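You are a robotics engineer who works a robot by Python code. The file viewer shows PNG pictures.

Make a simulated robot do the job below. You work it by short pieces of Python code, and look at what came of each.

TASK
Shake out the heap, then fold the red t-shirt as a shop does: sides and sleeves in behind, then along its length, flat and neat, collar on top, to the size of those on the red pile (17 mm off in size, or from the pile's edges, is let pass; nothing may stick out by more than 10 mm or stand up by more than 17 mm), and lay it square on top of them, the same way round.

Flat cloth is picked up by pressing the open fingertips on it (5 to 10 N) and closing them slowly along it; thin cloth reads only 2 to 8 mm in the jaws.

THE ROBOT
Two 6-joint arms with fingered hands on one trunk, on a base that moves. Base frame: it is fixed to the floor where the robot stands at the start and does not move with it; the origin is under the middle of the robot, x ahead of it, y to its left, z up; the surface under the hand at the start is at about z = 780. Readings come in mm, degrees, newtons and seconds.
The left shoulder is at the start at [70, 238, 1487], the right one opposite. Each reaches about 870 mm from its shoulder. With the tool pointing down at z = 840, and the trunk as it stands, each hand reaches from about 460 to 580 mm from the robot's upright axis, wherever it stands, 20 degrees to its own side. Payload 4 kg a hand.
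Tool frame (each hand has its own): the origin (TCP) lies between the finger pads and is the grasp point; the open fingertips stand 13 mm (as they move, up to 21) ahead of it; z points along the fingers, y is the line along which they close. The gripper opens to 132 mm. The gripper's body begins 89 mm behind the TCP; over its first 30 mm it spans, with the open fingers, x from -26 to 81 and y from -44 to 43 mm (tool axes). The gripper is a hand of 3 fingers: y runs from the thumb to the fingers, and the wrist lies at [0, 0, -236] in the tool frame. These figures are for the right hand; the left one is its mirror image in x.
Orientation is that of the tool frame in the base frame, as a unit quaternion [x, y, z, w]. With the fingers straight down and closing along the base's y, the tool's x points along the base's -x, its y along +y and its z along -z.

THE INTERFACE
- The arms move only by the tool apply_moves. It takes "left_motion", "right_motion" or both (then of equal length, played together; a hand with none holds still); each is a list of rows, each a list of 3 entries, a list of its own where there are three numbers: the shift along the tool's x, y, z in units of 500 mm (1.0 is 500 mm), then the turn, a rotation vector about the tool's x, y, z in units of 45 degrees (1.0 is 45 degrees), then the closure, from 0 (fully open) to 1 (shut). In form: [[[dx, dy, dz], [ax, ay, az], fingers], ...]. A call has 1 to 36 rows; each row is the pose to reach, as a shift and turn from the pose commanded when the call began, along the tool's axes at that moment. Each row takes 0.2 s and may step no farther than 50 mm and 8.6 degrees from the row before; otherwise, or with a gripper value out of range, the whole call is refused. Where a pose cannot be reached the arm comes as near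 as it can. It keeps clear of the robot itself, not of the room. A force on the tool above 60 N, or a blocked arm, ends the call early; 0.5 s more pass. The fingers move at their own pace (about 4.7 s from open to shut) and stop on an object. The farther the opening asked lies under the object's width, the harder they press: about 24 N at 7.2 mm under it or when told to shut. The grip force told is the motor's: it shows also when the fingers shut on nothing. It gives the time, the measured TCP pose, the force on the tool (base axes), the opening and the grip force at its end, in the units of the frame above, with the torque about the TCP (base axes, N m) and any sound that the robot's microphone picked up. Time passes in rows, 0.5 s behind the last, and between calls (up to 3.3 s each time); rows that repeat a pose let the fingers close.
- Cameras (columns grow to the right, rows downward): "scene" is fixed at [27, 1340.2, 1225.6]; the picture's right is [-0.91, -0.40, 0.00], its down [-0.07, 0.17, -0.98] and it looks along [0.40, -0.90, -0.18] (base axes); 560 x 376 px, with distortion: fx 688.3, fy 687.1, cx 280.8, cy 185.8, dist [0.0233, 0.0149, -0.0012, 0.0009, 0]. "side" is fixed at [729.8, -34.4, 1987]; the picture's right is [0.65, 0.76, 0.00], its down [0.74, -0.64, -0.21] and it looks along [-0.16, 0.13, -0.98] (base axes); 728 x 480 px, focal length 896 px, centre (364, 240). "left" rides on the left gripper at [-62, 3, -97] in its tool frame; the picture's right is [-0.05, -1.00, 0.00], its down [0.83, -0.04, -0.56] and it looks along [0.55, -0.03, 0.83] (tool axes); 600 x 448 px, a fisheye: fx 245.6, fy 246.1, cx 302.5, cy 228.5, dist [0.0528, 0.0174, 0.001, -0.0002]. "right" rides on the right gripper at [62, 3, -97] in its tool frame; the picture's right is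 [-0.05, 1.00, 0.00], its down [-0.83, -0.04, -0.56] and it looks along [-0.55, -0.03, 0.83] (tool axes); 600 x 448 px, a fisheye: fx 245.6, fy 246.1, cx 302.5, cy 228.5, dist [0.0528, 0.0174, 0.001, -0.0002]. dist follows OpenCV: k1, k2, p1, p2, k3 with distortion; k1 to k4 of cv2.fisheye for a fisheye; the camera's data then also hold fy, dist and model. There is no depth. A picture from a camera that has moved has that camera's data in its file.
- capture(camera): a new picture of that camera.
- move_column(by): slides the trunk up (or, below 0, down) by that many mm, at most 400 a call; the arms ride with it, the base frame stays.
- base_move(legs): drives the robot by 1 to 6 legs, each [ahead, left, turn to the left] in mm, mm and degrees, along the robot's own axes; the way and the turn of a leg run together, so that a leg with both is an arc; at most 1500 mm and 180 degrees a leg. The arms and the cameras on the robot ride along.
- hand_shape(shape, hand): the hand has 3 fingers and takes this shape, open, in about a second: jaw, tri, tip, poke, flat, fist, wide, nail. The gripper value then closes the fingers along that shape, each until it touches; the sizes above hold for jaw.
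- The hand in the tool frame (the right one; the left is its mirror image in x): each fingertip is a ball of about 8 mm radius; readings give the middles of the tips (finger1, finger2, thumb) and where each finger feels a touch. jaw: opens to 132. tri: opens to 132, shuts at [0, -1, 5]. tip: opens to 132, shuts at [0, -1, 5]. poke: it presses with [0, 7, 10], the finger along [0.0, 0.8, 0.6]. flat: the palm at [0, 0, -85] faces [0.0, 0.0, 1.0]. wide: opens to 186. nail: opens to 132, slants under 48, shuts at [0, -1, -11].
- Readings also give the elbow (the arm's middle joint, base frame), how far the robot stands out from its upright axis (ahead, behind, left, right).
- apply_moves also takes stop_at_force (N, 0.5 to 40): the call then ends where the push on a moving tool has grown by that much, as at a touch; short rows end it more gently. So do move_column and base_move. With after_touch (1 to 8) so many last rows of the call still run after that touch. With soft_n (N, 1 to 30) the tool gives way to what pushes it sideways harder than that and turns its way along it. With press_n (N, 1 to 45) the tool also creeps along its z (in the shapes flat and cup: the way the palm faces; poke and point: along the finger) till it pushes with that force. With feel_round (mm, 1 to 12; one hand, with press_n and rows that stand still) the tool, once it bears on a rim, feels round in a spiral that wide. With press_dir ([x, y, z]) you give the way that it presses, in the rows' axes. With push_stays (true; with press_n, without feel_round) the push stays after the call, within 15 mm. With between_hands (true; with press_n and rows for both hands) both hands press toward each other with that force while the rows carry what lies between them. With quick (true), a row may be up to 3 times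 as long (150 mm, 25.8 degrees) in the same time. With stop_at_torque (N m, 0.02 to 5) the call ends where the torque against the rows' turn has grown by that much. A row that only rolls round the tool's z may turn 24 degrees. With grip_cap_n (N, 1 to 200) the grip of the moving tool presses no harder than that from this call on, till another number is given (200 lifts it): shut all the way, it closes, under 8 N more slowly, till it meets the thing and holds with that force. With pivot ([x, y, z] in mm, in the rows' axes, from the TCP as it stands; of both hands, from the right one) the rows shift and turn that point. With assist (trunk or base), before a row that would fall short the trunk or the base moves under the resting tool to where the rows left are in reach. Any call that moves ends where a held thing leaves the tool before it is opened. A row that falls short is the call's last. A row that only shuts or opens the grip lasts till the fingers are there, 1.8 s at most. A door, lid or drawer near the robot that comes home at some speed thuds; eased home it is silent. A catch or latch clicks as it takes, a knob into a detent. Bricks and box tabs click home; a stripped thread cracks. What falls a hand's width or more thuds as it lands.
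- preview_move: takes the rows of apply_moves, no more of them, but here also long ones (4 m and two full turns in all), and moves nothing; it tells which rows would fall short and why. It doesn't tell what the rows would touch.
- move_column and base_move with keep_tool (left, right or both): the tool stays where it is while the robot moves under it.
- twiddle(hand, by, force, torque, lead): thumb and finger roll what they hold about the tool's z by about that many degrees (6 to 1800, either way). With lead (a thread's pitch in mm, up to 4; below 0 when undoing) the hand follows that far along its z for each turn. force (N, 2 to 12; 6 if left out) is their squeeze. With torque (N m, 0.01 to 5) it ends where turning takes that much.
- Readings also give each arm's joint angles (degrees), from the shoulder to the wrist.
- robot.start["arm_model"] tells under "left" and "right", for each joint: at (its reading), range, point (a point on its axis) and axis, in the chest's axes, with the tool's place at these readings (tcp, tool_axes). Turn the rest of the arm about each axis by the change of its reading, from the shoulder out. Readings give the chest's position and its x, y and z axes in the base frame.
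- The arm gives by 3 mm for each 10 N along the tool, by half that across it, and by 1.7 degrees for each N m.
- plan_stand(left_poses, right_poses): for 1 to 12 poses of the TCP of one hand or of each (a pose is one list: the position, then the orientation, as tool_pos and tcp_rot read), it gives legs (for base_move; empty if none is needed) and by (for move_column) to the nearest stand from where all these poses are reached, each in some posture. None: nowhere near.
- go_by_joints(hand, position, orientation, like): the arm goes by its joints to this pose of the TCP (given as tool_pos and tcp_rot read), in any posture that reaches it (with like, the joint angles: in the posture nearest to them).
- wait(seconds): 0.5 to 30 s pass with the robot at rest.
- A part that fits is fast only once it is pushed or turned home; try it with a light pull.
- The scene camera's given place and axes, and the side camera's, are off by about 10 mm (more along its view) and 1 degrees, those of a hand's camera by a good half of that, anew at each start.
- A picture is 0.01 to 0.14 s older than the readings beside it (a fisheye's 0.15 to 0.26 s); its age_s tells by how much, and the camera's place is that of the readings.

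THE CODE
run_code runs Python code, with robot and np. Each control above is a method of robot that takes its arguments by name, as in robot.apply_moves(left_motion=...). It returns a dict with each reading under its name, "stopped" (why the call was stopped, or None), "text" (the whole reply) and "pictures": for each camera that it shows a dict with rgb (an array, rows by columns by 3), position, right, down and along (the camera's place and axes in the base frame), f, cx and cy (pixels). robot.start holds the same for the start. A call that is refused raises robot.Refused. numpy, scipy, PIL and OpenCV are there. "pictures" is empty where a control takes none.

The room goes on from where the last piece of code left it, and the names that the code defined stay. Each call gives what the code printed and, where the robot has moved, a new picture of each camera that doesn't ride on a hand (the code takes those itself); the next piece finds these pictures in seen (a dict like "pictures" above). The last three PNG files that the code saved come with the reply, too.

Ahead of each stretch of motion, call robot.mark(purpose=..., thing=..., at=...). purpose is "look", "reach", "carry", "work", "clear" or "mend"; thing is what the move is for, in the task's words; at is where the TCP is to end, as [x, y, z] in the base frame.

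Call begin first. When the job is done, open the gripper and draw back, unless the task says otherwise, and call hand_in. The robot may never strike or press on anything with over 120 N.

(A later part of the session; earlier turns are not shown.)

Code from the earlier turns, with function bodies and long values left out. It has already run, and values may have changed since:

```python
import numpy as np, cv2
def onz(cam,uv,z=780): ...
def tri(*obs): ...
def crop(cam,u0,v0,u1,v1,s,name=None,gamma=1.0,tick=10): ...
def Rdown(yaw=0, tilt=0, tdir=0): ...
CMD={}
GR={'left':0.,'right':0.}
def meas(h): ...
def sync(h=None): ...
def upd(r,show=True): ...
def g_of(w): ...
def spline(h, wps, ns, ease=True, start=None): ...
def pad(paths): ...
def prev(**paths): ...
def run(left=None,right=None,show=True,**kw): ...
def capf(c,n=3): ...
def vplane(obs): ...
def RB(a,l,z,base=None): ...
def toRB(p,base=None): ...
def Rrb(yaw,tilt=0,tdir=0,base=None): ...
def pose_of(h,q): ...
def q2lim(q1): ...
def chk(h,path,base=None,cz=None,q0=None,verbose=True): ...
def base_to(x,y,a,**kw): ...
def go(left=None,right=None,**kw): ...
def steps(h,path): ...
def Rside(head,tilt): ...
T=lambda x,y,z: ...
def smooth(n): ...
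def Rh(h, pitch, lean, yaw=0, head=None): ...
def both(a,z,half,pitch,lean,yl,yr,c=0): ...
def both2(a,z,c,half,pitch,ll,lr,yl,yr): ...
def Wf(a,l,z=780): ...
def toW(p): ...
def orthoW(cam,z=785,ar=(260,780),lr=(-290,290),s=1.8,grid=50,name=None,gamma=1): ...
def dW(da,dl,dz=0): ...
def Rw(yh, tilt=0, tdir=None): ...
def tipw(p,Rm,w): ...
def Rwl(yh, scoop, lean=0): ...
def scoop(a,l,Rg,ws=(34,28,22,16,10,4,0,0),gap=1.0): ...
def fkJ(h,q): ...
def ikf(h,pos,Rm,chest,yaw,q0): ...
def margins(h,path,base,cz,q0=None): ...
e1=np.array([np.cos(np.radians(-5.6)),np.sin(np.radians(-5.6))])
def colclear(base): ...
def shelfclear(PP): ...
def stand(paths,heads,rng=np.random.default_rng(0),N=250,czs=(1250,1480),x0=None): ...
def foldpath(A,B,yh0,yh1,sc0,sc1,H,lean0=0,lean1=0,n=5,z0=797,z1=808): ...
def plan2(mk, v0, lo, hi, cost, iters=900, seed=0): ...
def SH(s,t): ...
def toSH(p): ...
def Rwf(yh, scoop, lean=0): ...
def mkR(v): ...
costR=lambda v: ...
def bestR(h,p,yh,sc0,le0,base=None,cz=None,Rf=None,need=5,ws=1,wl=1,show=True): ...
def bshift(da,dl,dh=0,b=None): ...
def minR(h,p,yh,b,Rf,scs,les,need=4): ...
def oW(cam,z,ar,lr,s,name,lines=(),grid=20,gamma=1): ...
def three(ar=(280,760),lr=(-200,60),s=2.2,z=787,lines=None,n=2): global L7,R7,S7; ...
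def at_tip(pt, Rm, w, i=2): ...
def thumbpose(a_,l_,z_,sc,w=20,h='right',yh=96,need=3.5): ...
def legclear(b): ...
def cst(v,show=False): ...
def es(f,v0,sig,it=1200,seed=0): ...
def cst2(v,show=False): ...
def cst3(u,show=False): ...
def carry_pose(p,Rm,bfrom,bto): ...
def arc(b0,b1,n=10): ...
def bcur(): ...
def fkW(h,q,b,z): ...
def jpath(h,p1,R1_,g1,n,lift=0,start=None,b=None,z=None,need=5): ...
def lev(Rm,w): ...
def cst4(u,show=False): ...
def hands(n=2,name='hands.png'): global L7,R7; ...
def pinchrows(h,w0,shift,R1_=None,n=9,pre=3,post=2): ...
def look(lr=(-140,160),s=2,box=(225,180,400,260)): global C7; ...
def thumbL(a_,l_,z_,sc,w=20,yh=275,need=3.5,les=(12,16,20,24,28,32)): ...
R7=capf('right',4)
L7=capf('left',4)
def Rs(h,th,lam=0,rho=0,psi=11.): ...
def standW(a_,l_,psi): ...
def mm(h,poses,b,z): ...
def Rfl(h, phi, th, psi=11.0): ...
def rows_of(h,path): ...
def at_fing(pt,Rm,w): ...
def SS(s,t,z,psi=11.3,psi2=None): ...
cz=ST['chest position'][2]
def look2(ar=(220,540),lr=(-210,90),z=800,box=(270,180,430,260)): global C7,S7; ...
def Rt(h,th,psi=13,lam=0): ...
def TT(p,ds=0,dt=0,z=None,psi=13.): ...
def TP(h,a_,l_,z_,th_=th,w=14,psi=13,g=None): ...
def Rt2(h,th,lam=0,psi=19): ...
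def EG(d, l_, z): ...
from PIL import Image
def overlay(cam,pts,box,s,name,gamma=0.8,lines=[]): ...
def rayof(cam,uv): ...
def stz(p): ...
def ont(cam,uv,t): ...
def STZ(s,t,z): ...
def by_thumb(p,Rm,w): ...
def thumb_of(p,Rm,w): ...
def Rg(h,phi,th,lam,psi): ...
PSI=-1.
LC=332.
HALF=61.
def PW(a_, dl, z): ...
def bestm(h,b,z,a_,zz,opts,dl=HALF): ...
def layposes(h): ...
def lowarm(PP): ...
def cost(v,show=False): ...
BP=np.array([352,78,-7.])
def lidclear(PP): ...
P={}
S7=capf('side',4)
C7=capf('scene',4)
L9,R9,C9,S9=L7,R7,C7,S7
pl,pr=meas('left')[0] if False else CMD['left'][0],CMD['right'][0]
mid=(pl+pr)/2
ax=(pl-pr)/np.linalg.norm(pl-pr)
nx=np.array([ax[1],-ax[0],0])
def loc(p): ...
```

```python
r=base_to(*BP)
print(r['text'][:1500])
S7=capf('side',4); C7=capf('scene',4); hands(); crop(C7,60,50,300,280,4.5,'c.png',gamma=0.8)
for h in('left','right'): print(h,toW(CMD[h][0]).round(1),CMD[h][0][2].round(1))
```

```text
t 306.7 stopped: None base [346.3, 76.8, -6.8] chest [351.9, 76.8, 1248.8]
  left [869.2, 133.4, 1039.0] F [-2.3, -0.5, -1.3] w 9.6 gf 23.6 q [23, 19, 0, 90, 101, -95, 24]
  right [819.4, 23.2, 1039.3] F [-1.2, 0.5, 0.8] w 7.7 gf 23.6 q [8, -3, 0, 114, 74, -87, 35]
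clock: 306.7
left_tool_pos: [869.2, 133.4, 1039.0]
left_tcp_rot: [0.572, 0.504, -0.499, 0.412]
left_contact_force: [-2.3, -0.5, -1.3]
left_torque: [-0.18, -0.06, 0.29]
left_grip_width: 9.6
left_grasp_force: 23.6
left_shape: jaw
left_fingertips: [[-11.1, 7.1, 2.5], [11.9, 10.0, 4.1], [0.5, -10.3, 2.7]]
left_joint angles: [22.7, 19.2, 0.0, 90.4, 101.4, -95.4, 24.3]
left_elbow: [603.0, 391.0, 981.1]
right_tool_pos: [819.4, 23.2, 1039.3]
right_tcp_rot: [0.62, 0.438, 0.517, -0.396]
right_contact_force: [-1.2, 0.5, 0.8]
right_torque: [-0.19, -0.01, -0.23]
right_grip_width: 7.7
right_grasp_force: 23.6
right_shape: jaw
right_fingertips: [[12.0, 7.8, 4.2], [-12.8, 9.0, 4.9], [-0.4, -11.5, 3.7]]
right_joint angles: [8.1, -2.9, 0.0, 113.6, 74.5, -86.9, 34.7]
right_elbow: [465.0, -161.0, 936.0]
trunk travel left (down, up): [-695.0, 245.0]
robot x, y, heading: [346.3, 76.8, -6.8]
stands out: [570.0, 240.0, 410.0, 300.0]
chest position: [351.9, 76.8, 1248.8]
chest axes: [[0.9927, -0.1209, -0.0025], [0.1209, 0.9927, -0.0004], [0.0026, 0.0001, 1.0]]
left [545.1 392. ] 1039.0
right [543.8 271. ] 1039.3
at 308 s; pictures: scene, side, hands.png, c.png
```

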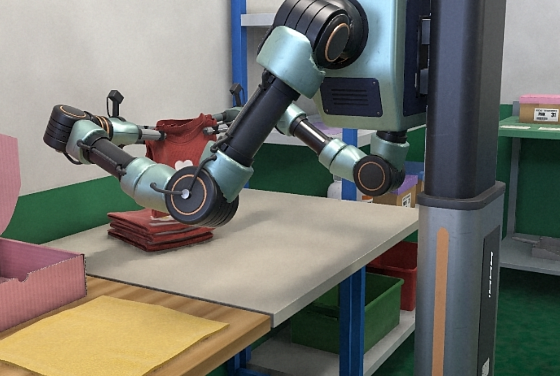

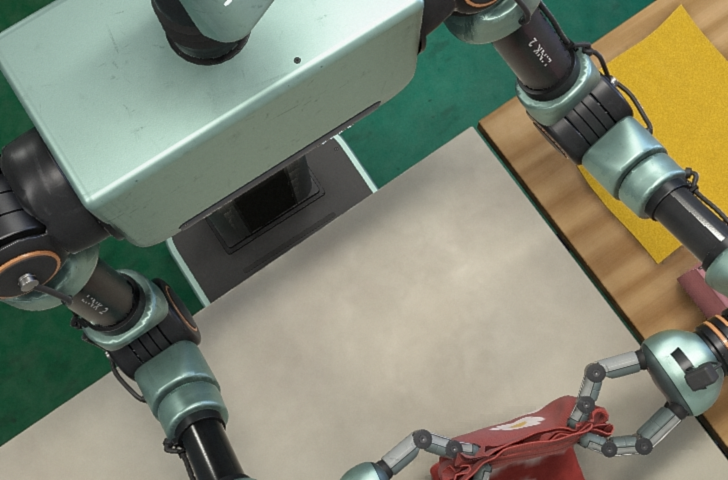

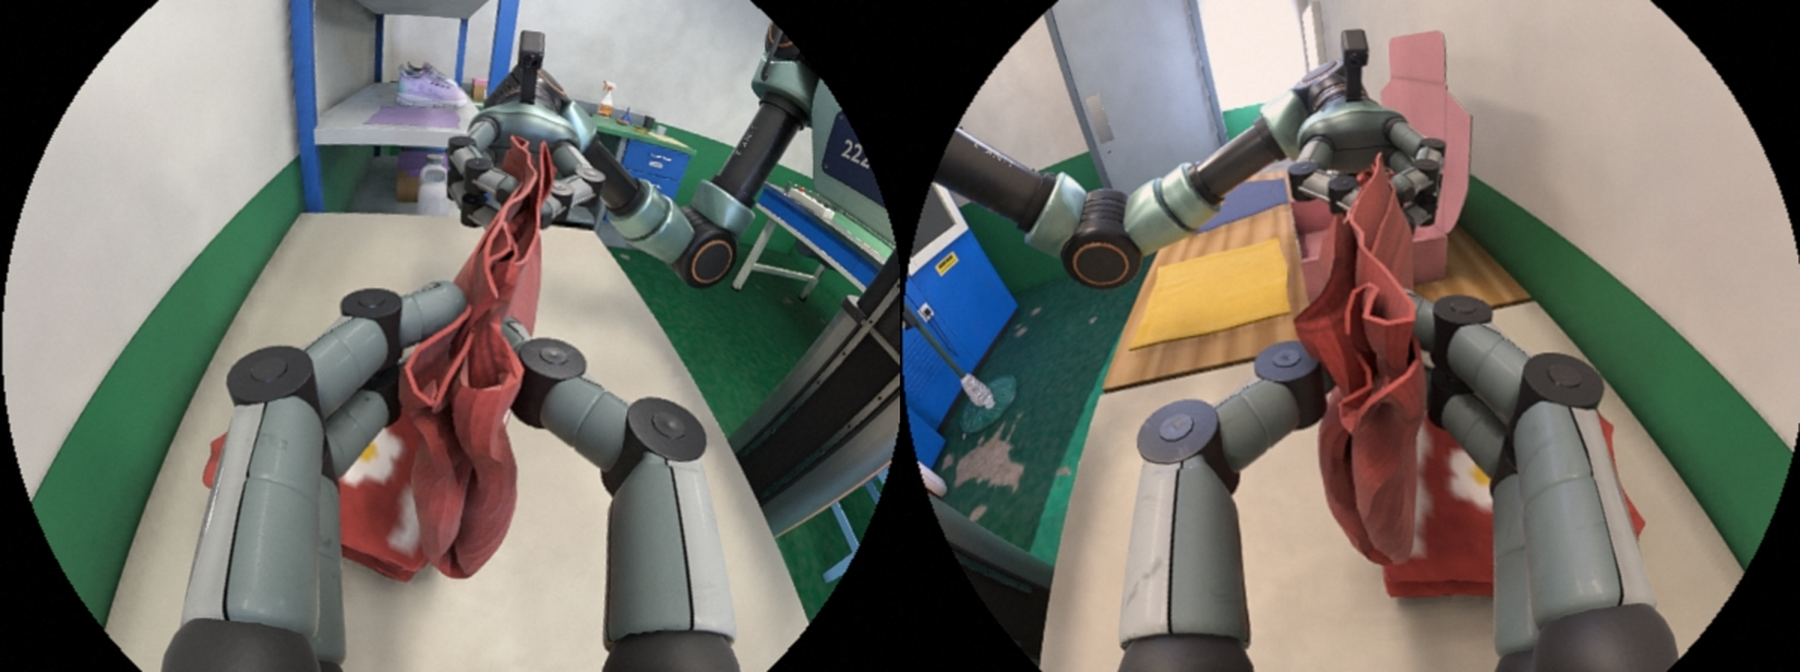

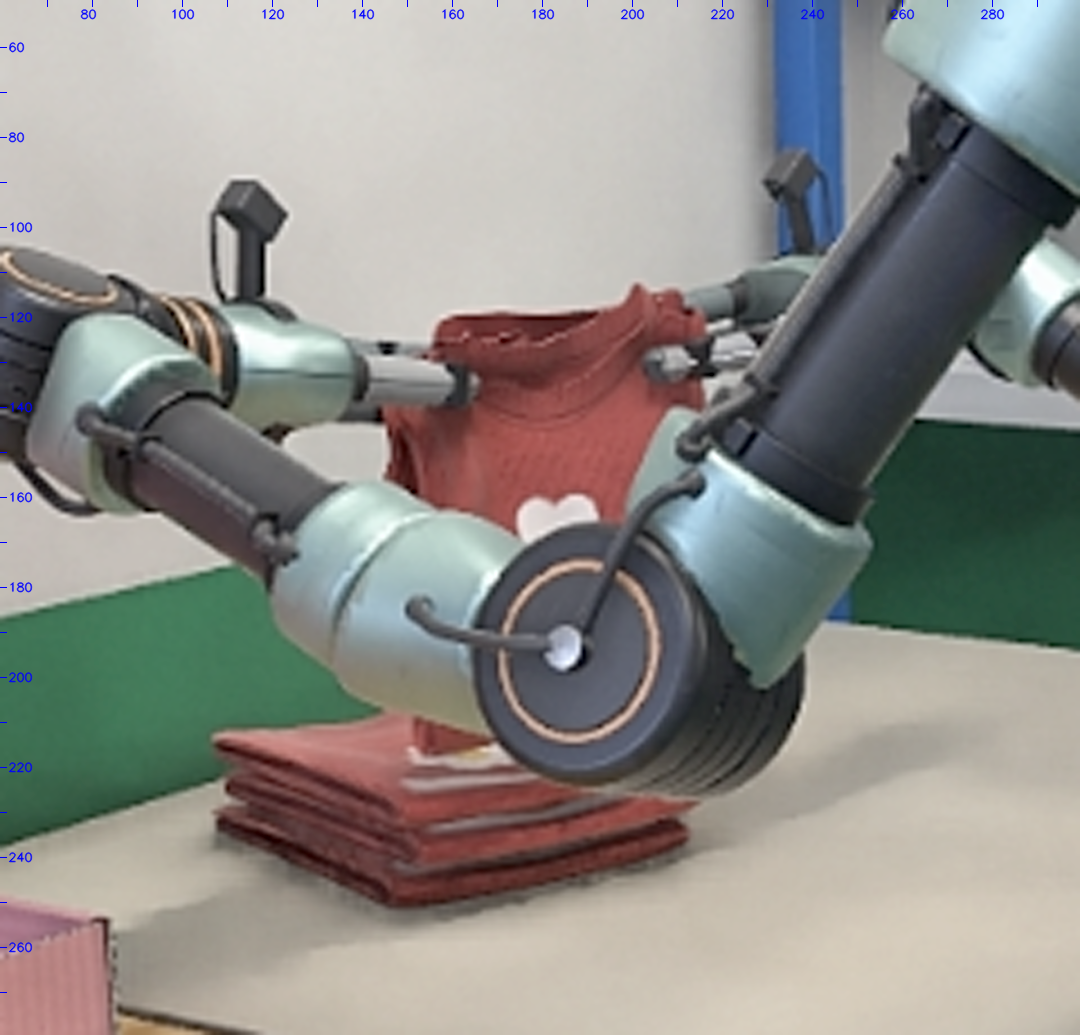

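```python
L10,R10,S10,C10=L7,R7,S7,C7
def pile_outline(z,a0=541,a1=738,a2=757,l0=243,l1=417):
    c=(l0+l1)/2-LC; hw=(l1-l0)/2
    pts=[(a0,-hw),(a0,hw),(a1,hw),(a2,50),(a2-12,0),(a2,-50),(a1,-hw),(a0,-hw)]
    out=[]
    for p,q in zip(pts[:-1],pts[1:]):
        for f in np.linspace(0,1,6): out.append(PW(p[0]+(q[0]-p[0])*f,c+p[1]+(q[1]-p[1])*f,z))
    return np.array(out)
ln=[(pile_outline(836),(255,255,0)),(pile_outline(786),(0,255,255))]
overlay(R9,[],(370,140,500,230),7,'a.png',lines=ln); a=np.array(Image.open('a.png'))
overlay(C9,[],(95,185,225,275),7,'a.png',lines=ln); b=np.array(Image.open('a.png'))
Image.fromarray(np.hstack([a,b])).save('a.png')
overlay(L10,[],(120,260,350,420),4,'b.png',lines=ln); a=np.array(Image.open('b.png'))
overlay(R10,[],(280,260,510,420),4,'b.png',lines=ln); b=np.array(Image.open('b.png'))
Image.fromarray(np.hstack([a,b])).save('b.png')
overlay(S9,[],(410,400,610,480),5,'c.png',lines=ln); a=np.array(Image.open('c.png'))
overlay(S10,[],(410,380,610,480),5,'c.png',lines=ln); b=np.array(Image.open('c.png'))
Image.fromarray(np.vstack([a,b])).save('c.png')
```

```text
at 308 s; pictures: a.png, b.png, c.png
```

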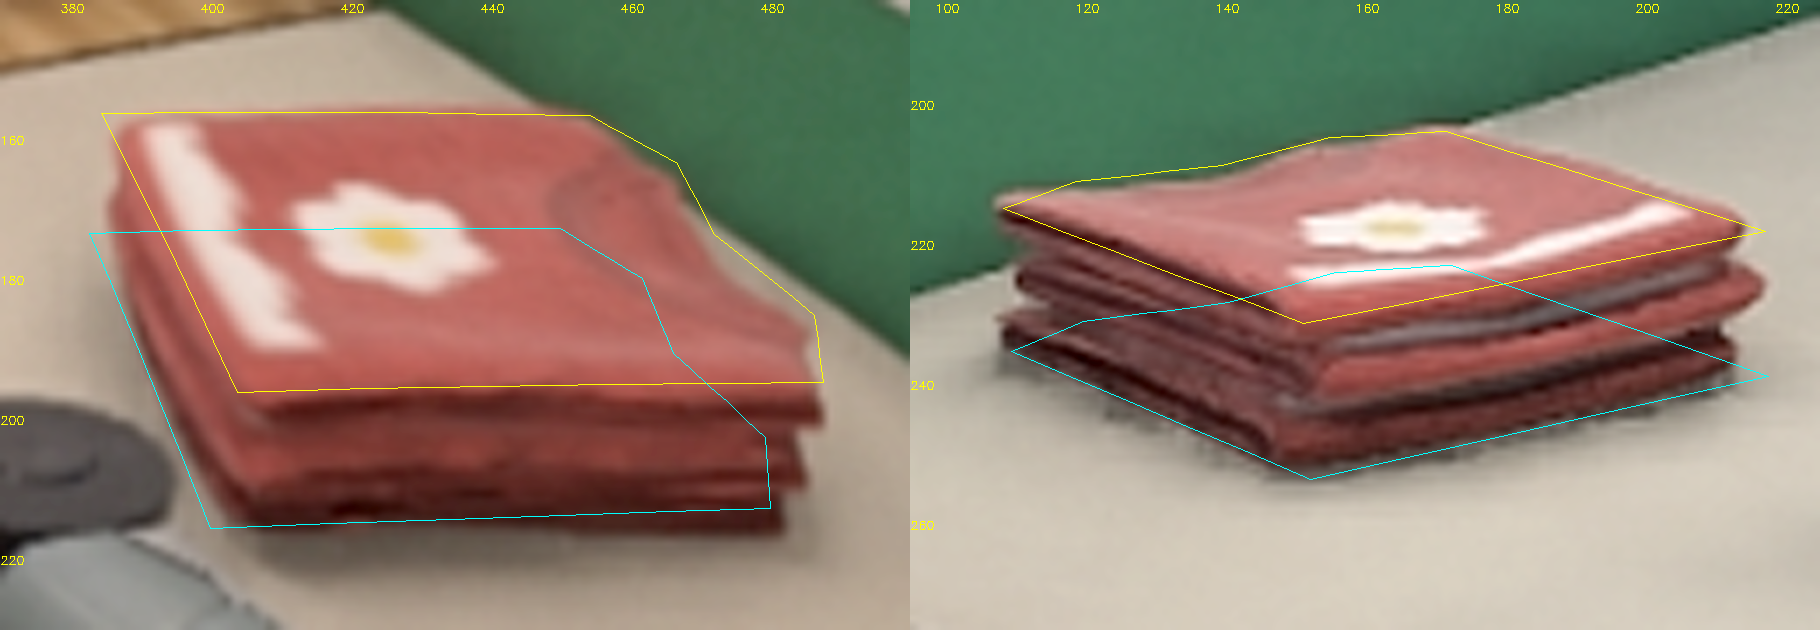

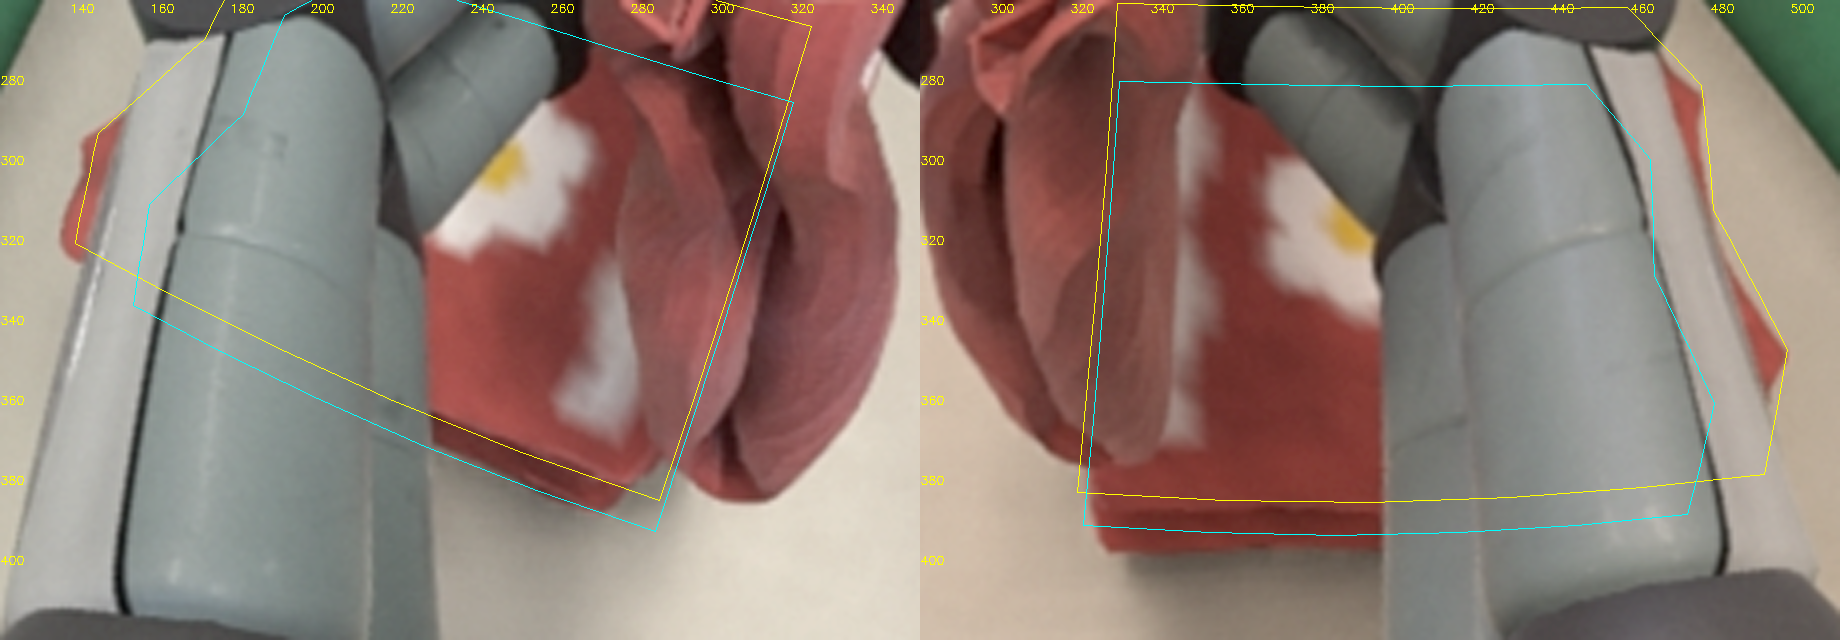

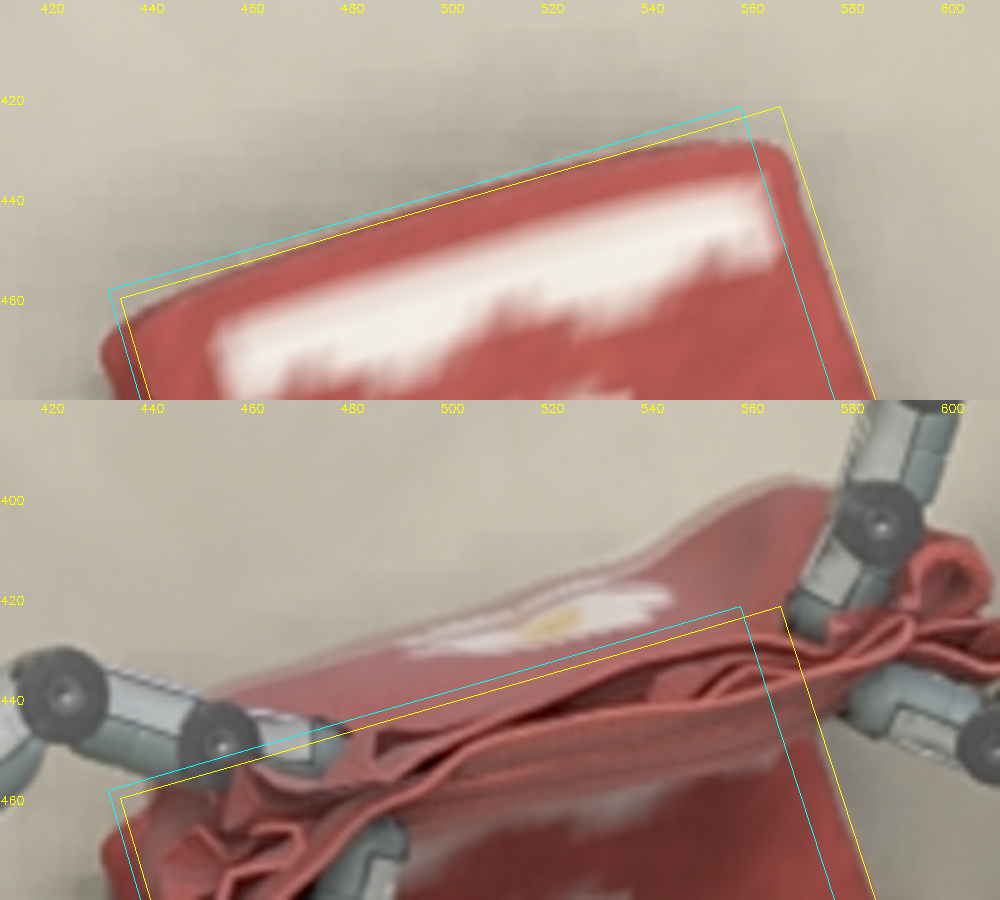

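```python
for nm,cam,uv in[('L bot',L10,(304,385)),('R bot',R10,(326,376)),('L near',L10,(344,325)),('L far',L10,(274,320)),('R far',R10,(345,330)),('R near',R10,(280,305))]:
    print(nm,[toW(onz(cam,uv,z)).round(0) for z in ((868,875) if 'bot' in nm else (930,950))])
print('S left bulge',[toW(onz(S10,(565,396),z)).round(0) for z in (880,910,940)])
print('S mid',[toW(onz(S10,(510,418),z)).round(0) for z in (880,910,940)])
print('S right',[toW(onz(S10,(455,436),z)).round(0) for z in (880,910,940)])
print(toW(tri((C10,(152,216)),(L10,(304,385)))[0]))
```

```text
L bot [array([524., 420.]), array([524., 422.])]
R bot [array([548., 245.]), array([548., 243.])]
L near [array([507., 378.]), array([510., 388.])]
L far [array([563., 390.]), array([560., 399.])]
R far [array([562., 268.]), array([562., 259.])]
R near [array([506., 289.]), array([511., 278.])]
S left bulge [array([511., 419.]), array([510., 413.]), array([509., 407.])]
S mid [array([517., 346.]), array([516., 342.]), array([515., 338.])]
S right [array([518., 276.]), array([517., 273.]), array([516., 271.])]
[524.66848947 422.84986604]
at 308 s; pictures: none, as the robot has not moved
```

```python
def fingpts(p,Rm,w=9):
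    k=(w-9)/2
    F=[[x,y,z] for x in(-12,12) for y,z in((9+k,4),(18+k,-5),(27+k*.9,-15),(33+k*.75,-31),(38+k*.6,-47))]
    return np.array(p)+np.array(F)@Rm.T
def LP(h,a_,lc,z,phi,th,lam,dl=0):
    sg=1 if h=='left' else -1
    return (Wf(a_+sg*1.0,lc+sg*(HALF+dl),z),Rg(h,phi,th,lam,PSI),1.)
KEY=[ # a, l centre, z, phi, (th,lam) left, (th,lam) right
 (553,328.0,1014,86,(79,-9),(89,-9)),
 (585,328.0,998,80,(76,-9),(86,-9)),
 (623,328.3,970,72,(68,-8),(80,-9)),
 (655,328.8,940,61,(58,-6),(72,-8)),
 (683,329.5,910,48,(48,-3),(63,-7)),
 (709,330.5,876,31,(40,1),(53,-5))]
P={}
for i,h in enumerate(('left','right')):
    wps=[LP(h,k[0],k[1],k[2],k[3],*k[4+i]) for k in KEY]
    P[h]=spline(h,wps,[4,4,4,4,4,6])
    m,PP,Q=margins(h,P[h],bcur(),cz); print(h,m.round(0)); print('lid',round(lidclear(PP)),'u',(PP[:,:,:2]@e1).max().round(),'low',round(lowarm(PP)))
    p,Rm,g=P[h][-1]
    print([(tuple(toW(q).round(0)),round(q[2]-9)) for q in fingpts(p,Rm)])
    cam=p+Rm@np.array([-85 if h=='left' else 85,3,-97]); print('cam u',cam[:2]@e1,cam.round(0))
prev(**P)
```

```text
left [19. 17. 15. 13. 12. 13. 13. 13. 14. 16. 17. 19. 21. 23. 25. 27. 28. 29.
 30. 31. 31. 32. 32. 32. 32. 31.]
lid 48 u 977.0 low 143
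[((np.float64(725.0), np.float64(396.0)), 866), ((np.float64(724.0), np.float64(408.0)), 867), ((np.float64(724.0), np.float64(422.0)), 868), ((np.float64(719.0), np.float64(437.0)), 875), ((np.float64(715.0), np.float64(451.0)), 883), ((np.float64(704.0), np.float64(396.0)), 853), ((np.float64(704.0), np.float64(408.0)), 854), ((np.float64(703.0), np.float64(422.0)), 856), ((np.float64(699.0), np.float64(437.0)), 863), ((np.float64(694.0), np.float64(451.0)), 870)]
cam u 1061.7631717120114 [1078.  112.  982.]
right [21. 20. 20. 19. 19. 21. 22. 24. 25. 26. 26. 27. 26. 26. 25. 24. 23. 22.
 21. 20. 19. 19. 19. 19. 19. 19.]
lid 472 u 881.0 low 91
[((np.float64(702.0), np.float64(267.0)), 853), ((np.float64(703.0), np.float64(254.0)), 852), ((np.float64(705.0), np.float64(241.0)), 851), ((np.float64(703.0), np.float64(224.0)), 856), ((np.float64(701.0), np.float64(209.0)), 862), ((np.float64(723.0), np.float64(268.0)), 864), ((np.float64(725.0), np.float64(255.0)), 863), ((np.float64(726.0), np.float64(242.0)), 863), ((np.float64(724.0), np.float64(226.0)), 867), ((np.float64(722.0), np.float64(210.0)), 873)]
cam u 995.3628182167516 [ 987. -133.  968.]
left 26 max step (13.4, 4.1)
right 26 max step (13.4, 4.2)
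every row is in reach
left fingertips at the last pose, as now bent (base frame): [[1035.0, 64.0, 876.0], [1017.0, 73.0, 862.0], [1014.0, 58.0, 880.0]]
right fingertips at the last pose, as now bent (base frame): [[983.0, -51.0, 874.0], [963.0, -44.0, 862.0], [970.0, -35.0, 882.0]]
at 308 s; pictures: scene, side
```

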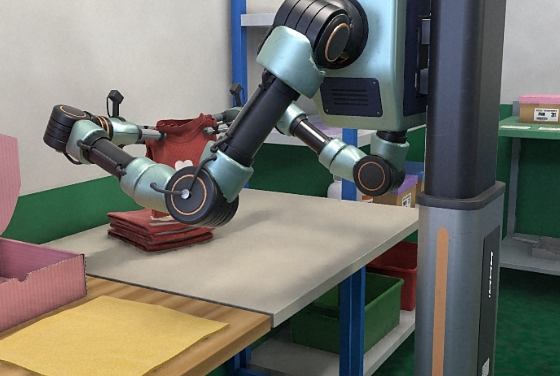

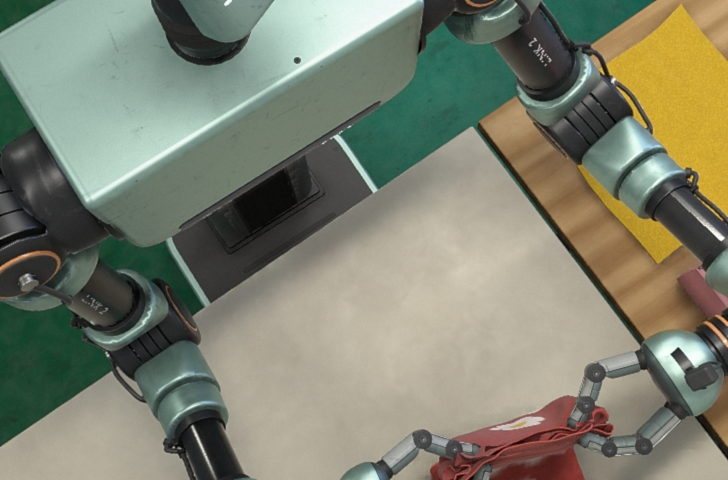

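```python
PA={}
for i,h in enumerate(('left','right')):
    wps=[LP(h,k[0],k[1],k[2],k[3],*k[4+i]) for k in KEY[:4]]
    PA[h]=spline(h,wps,[5,4,4,5])
robot.mark(purpose='carry',thing='folded red t-shirt onto the red pile',at=[float(v) for v in P['right'][-1][0]])
r=go(**PA)
def lookp(z=855):
    global S7,C7
    S7=capf('side',4); C7=capf('scene',4); hands()
    overlay(S7,[],(400,370,620,480),5,'o.png',lines=[(pile_outline(836),(255,255,0)),(pile_outline(z),(0,255,255))])
    crop(C7,80,130,250,260,7,'c.png',gamma=0.8)
lookp()
```

```text
t 311.9 stopped: None base [346.3, 76.8, -6.8] chest [352.3, 76.6, 1248.7]
  left [970.2, 86.1, 939.6] F [-2.9, -1.2, -0.5] w 9.4 gf 24.0 q [33, 8, 0, 67, 76, -89, 37]
  right [919.1, -23.8, 939.9] F [-0.5, 1.0, 0.1] w 7.7 gf 23.7 q [10, -2, 0, 98, 62, -68, 55]
at 312 s; pictures: scene, side, hands.png, o.png, c.png
```

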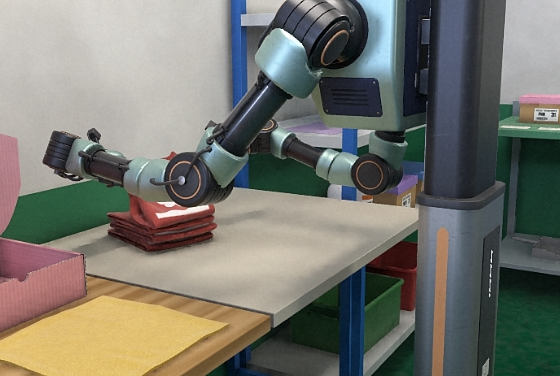

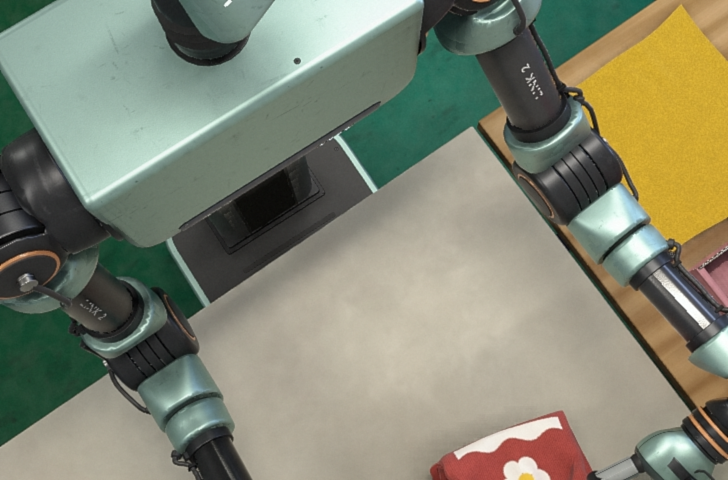

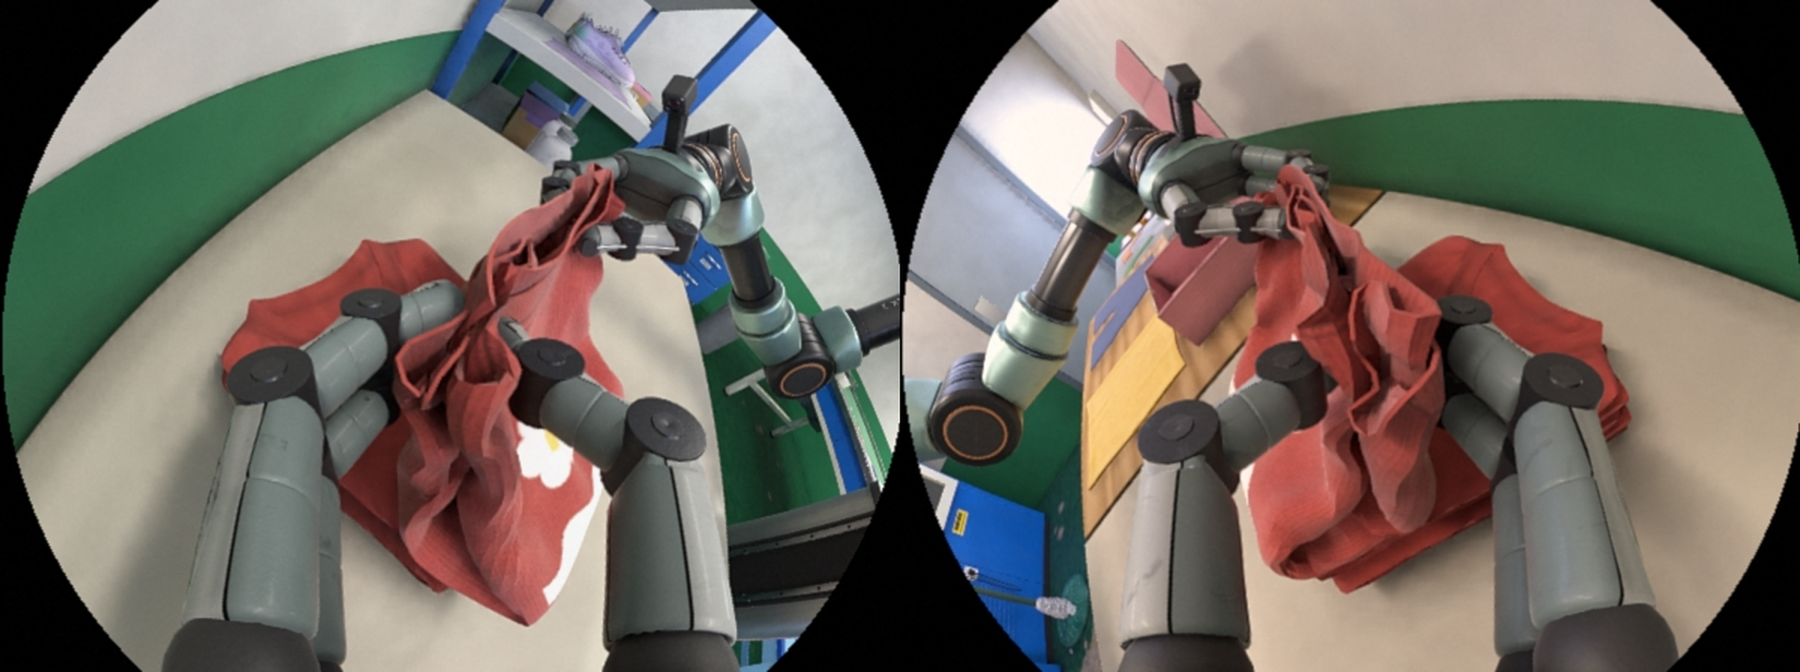

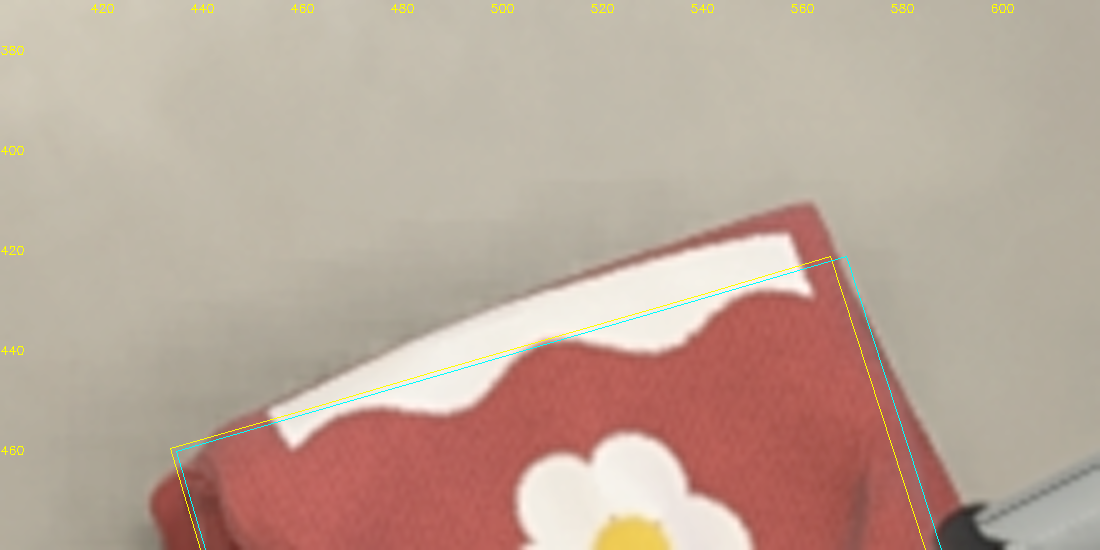

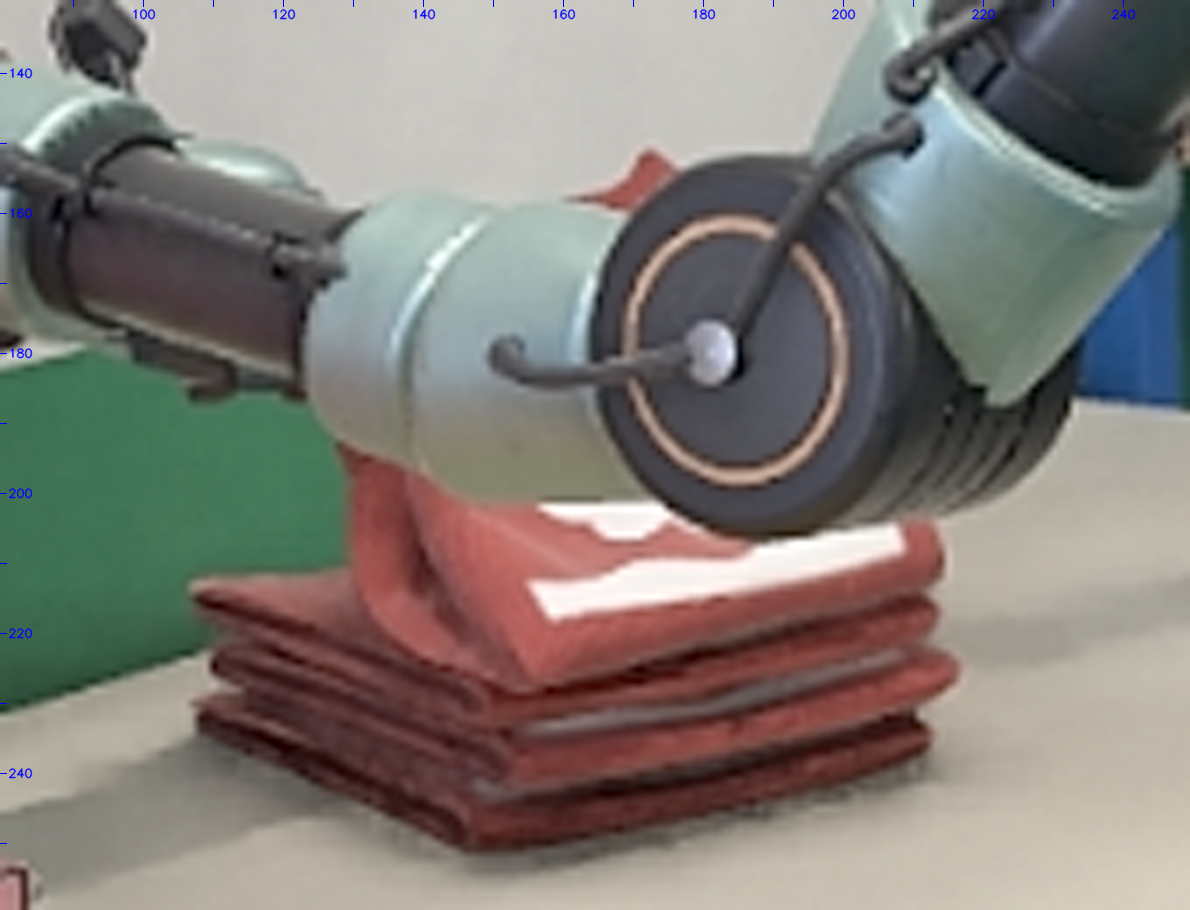

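```python
PB={}
for i,h in enumerate(('left','right')):
    wps=[LP(h,684,329.0,910,48,*KEY[4][4+i]),LP(h,700,329.5,884,34,*[(42,0),(56,-5)][i]),LP(h,708,330,871,25,*[(40,2),(52,-4)][i])]
    PB[h]=spline(h,wps,[5,4,4])
    m,PP,Q=margins(h,PB[h],bcur(),cz); print(h,m.min().round(0),'lid',round(lidclear(PP)),[round(q[2]-9) for q in fingpts(*PB[h][-1][:2])])
r=go(**PB)
lookp()
```

```text
left 26.0 lid 50 [859, 860, 862, 869, 877, 849, 850, 851, 858, 866]
right 19.0 lid 472 [849, 847, 847, 852, 858, 858, 857, 856, 861, 867]
t 315.2 stopped: None base [346.3, 76.8, -6.8] chest [352.6, 76.5, 1248.8]
  left [1018.9, 65.5, 870.9] F [-4.0, -2.3, 0.2] w 9.1 gf 23.9 q [44, 0, 0, 51, 47, -85, 63]
  right [968.5, -43.3, 870.9] F [0.0, 2.4, 0.0] w 7.7 gf 24.6 q [21, -4, 0, 83, 41, -74, 93]
at 315 s; pictures: scene, side, hands.png, o.png, c.png
```

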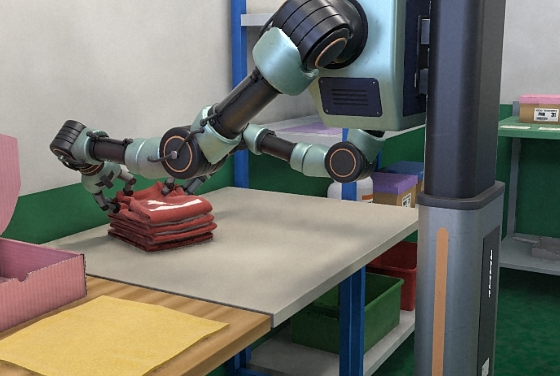

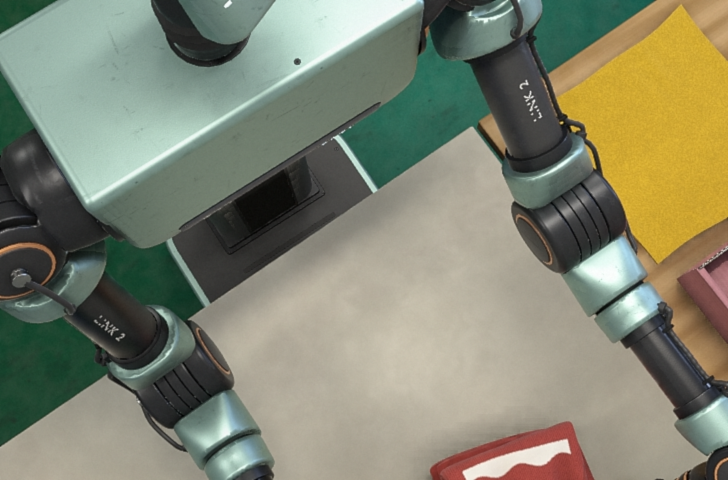

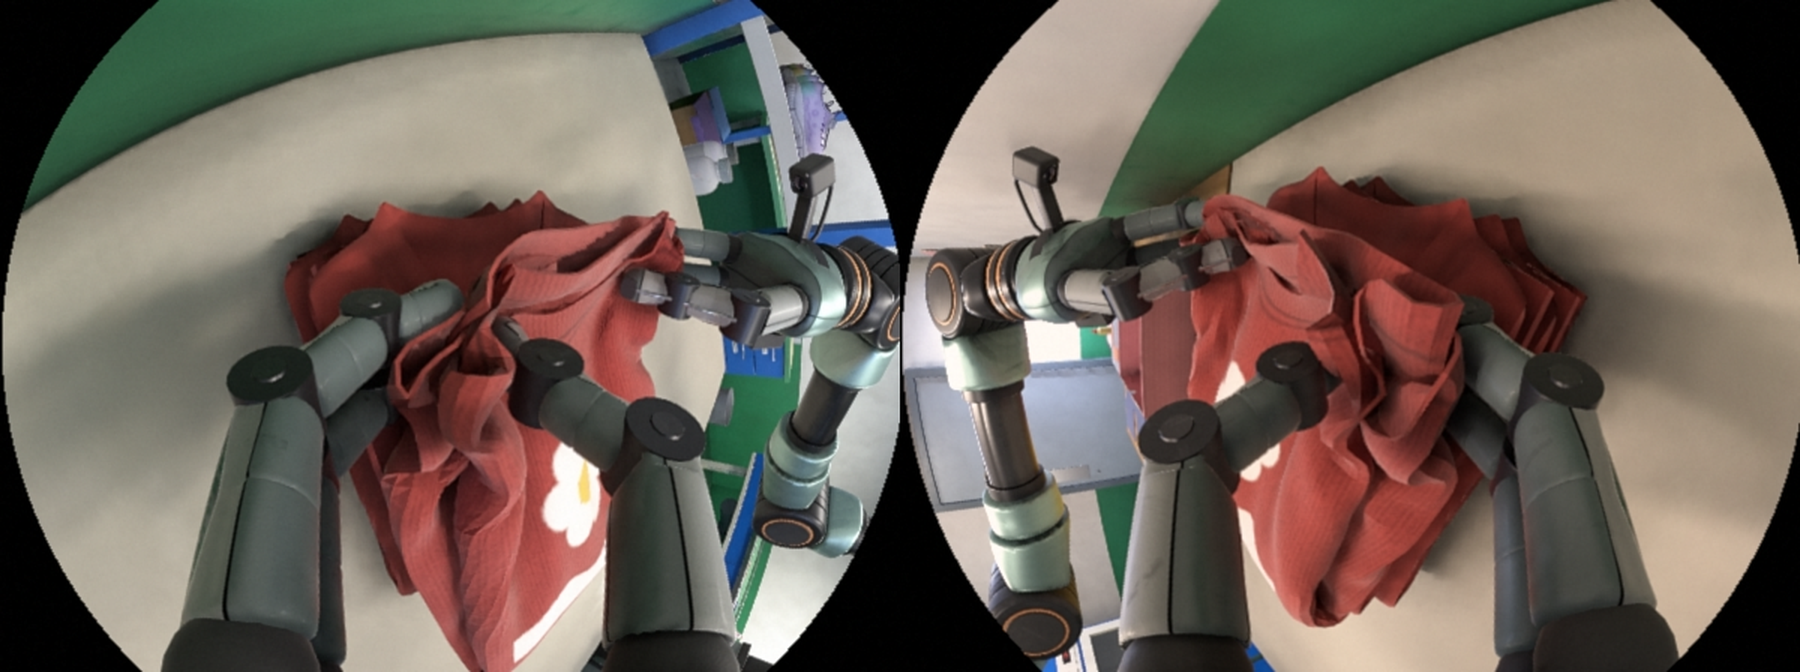

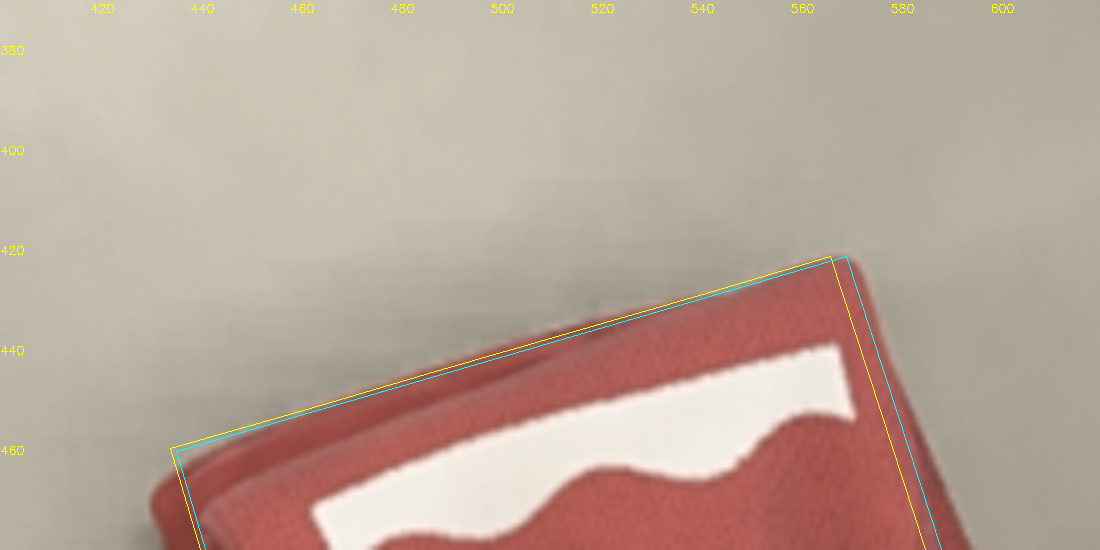

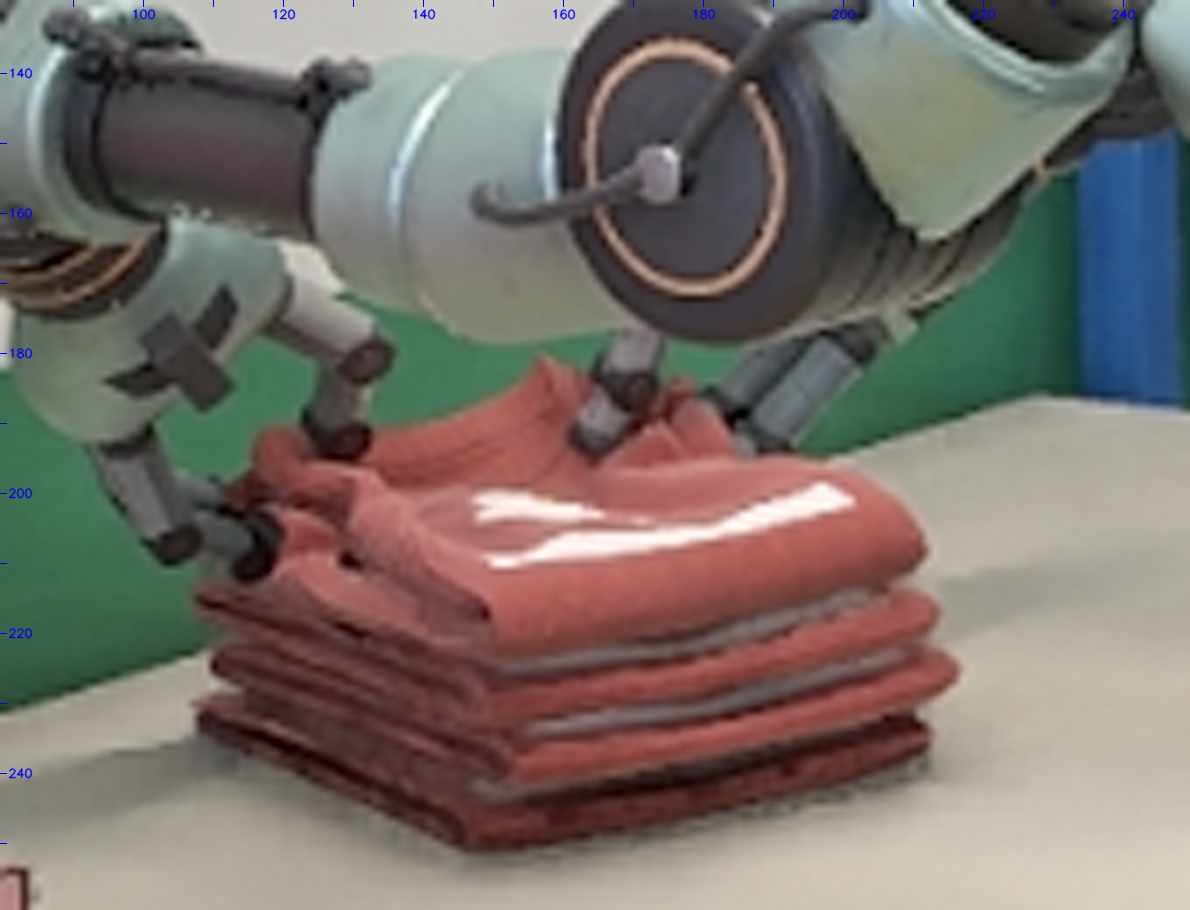

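```python
lookp()
L11,R11,S11,C11=L7,R7,S7,C7
for h in('left','right'): print(h,toW(CMD[h][0]).round(1),CMD[h][0][2].round(1),GR[h])
for nm,s_,c_ in[('fold L',(570,422),(149,219)),('fold R',(440,473),(212,208))]:
    p,e=tri((S11,s_),(C11,c_)); print(nm,toW(p).round(0),p[2].round(0),e)
for uv in [(460,463),(490,449),(520,438),(550,427)]: print(uv,toW(onz(S11,uv,855)).round(0))
ln=[(pile_outline(838),(255,255,0))]
overlay(L11,[],(170,110,470,448),3,'a.png',gamma=0.7,lines=ln); a=np.array(Image.open('a.png'))
overlay(R11,[],(170,100,470,438),3,'a.png',gamma=0.7,lines=ln); b=np.array(Image.open('a.png'))
Image.fromarray(np.hstack([a,b])).save('a.png')
```

```text
left [709. 391.] 871.0 1.0
right [707. 269.] 871.0 1.0
fold L [544. 419.] 862.0 [1.2 1.2]
fold R [556. 246.] 856.0 [0.4 0.4]
(460, 463) [552. 274.]
(490, 449) [547. 314.]
(520, 438) [545. 354.]
(550, 427) [543. 394.]
at 315 s; pictures: o.png, c.png, a.png
```

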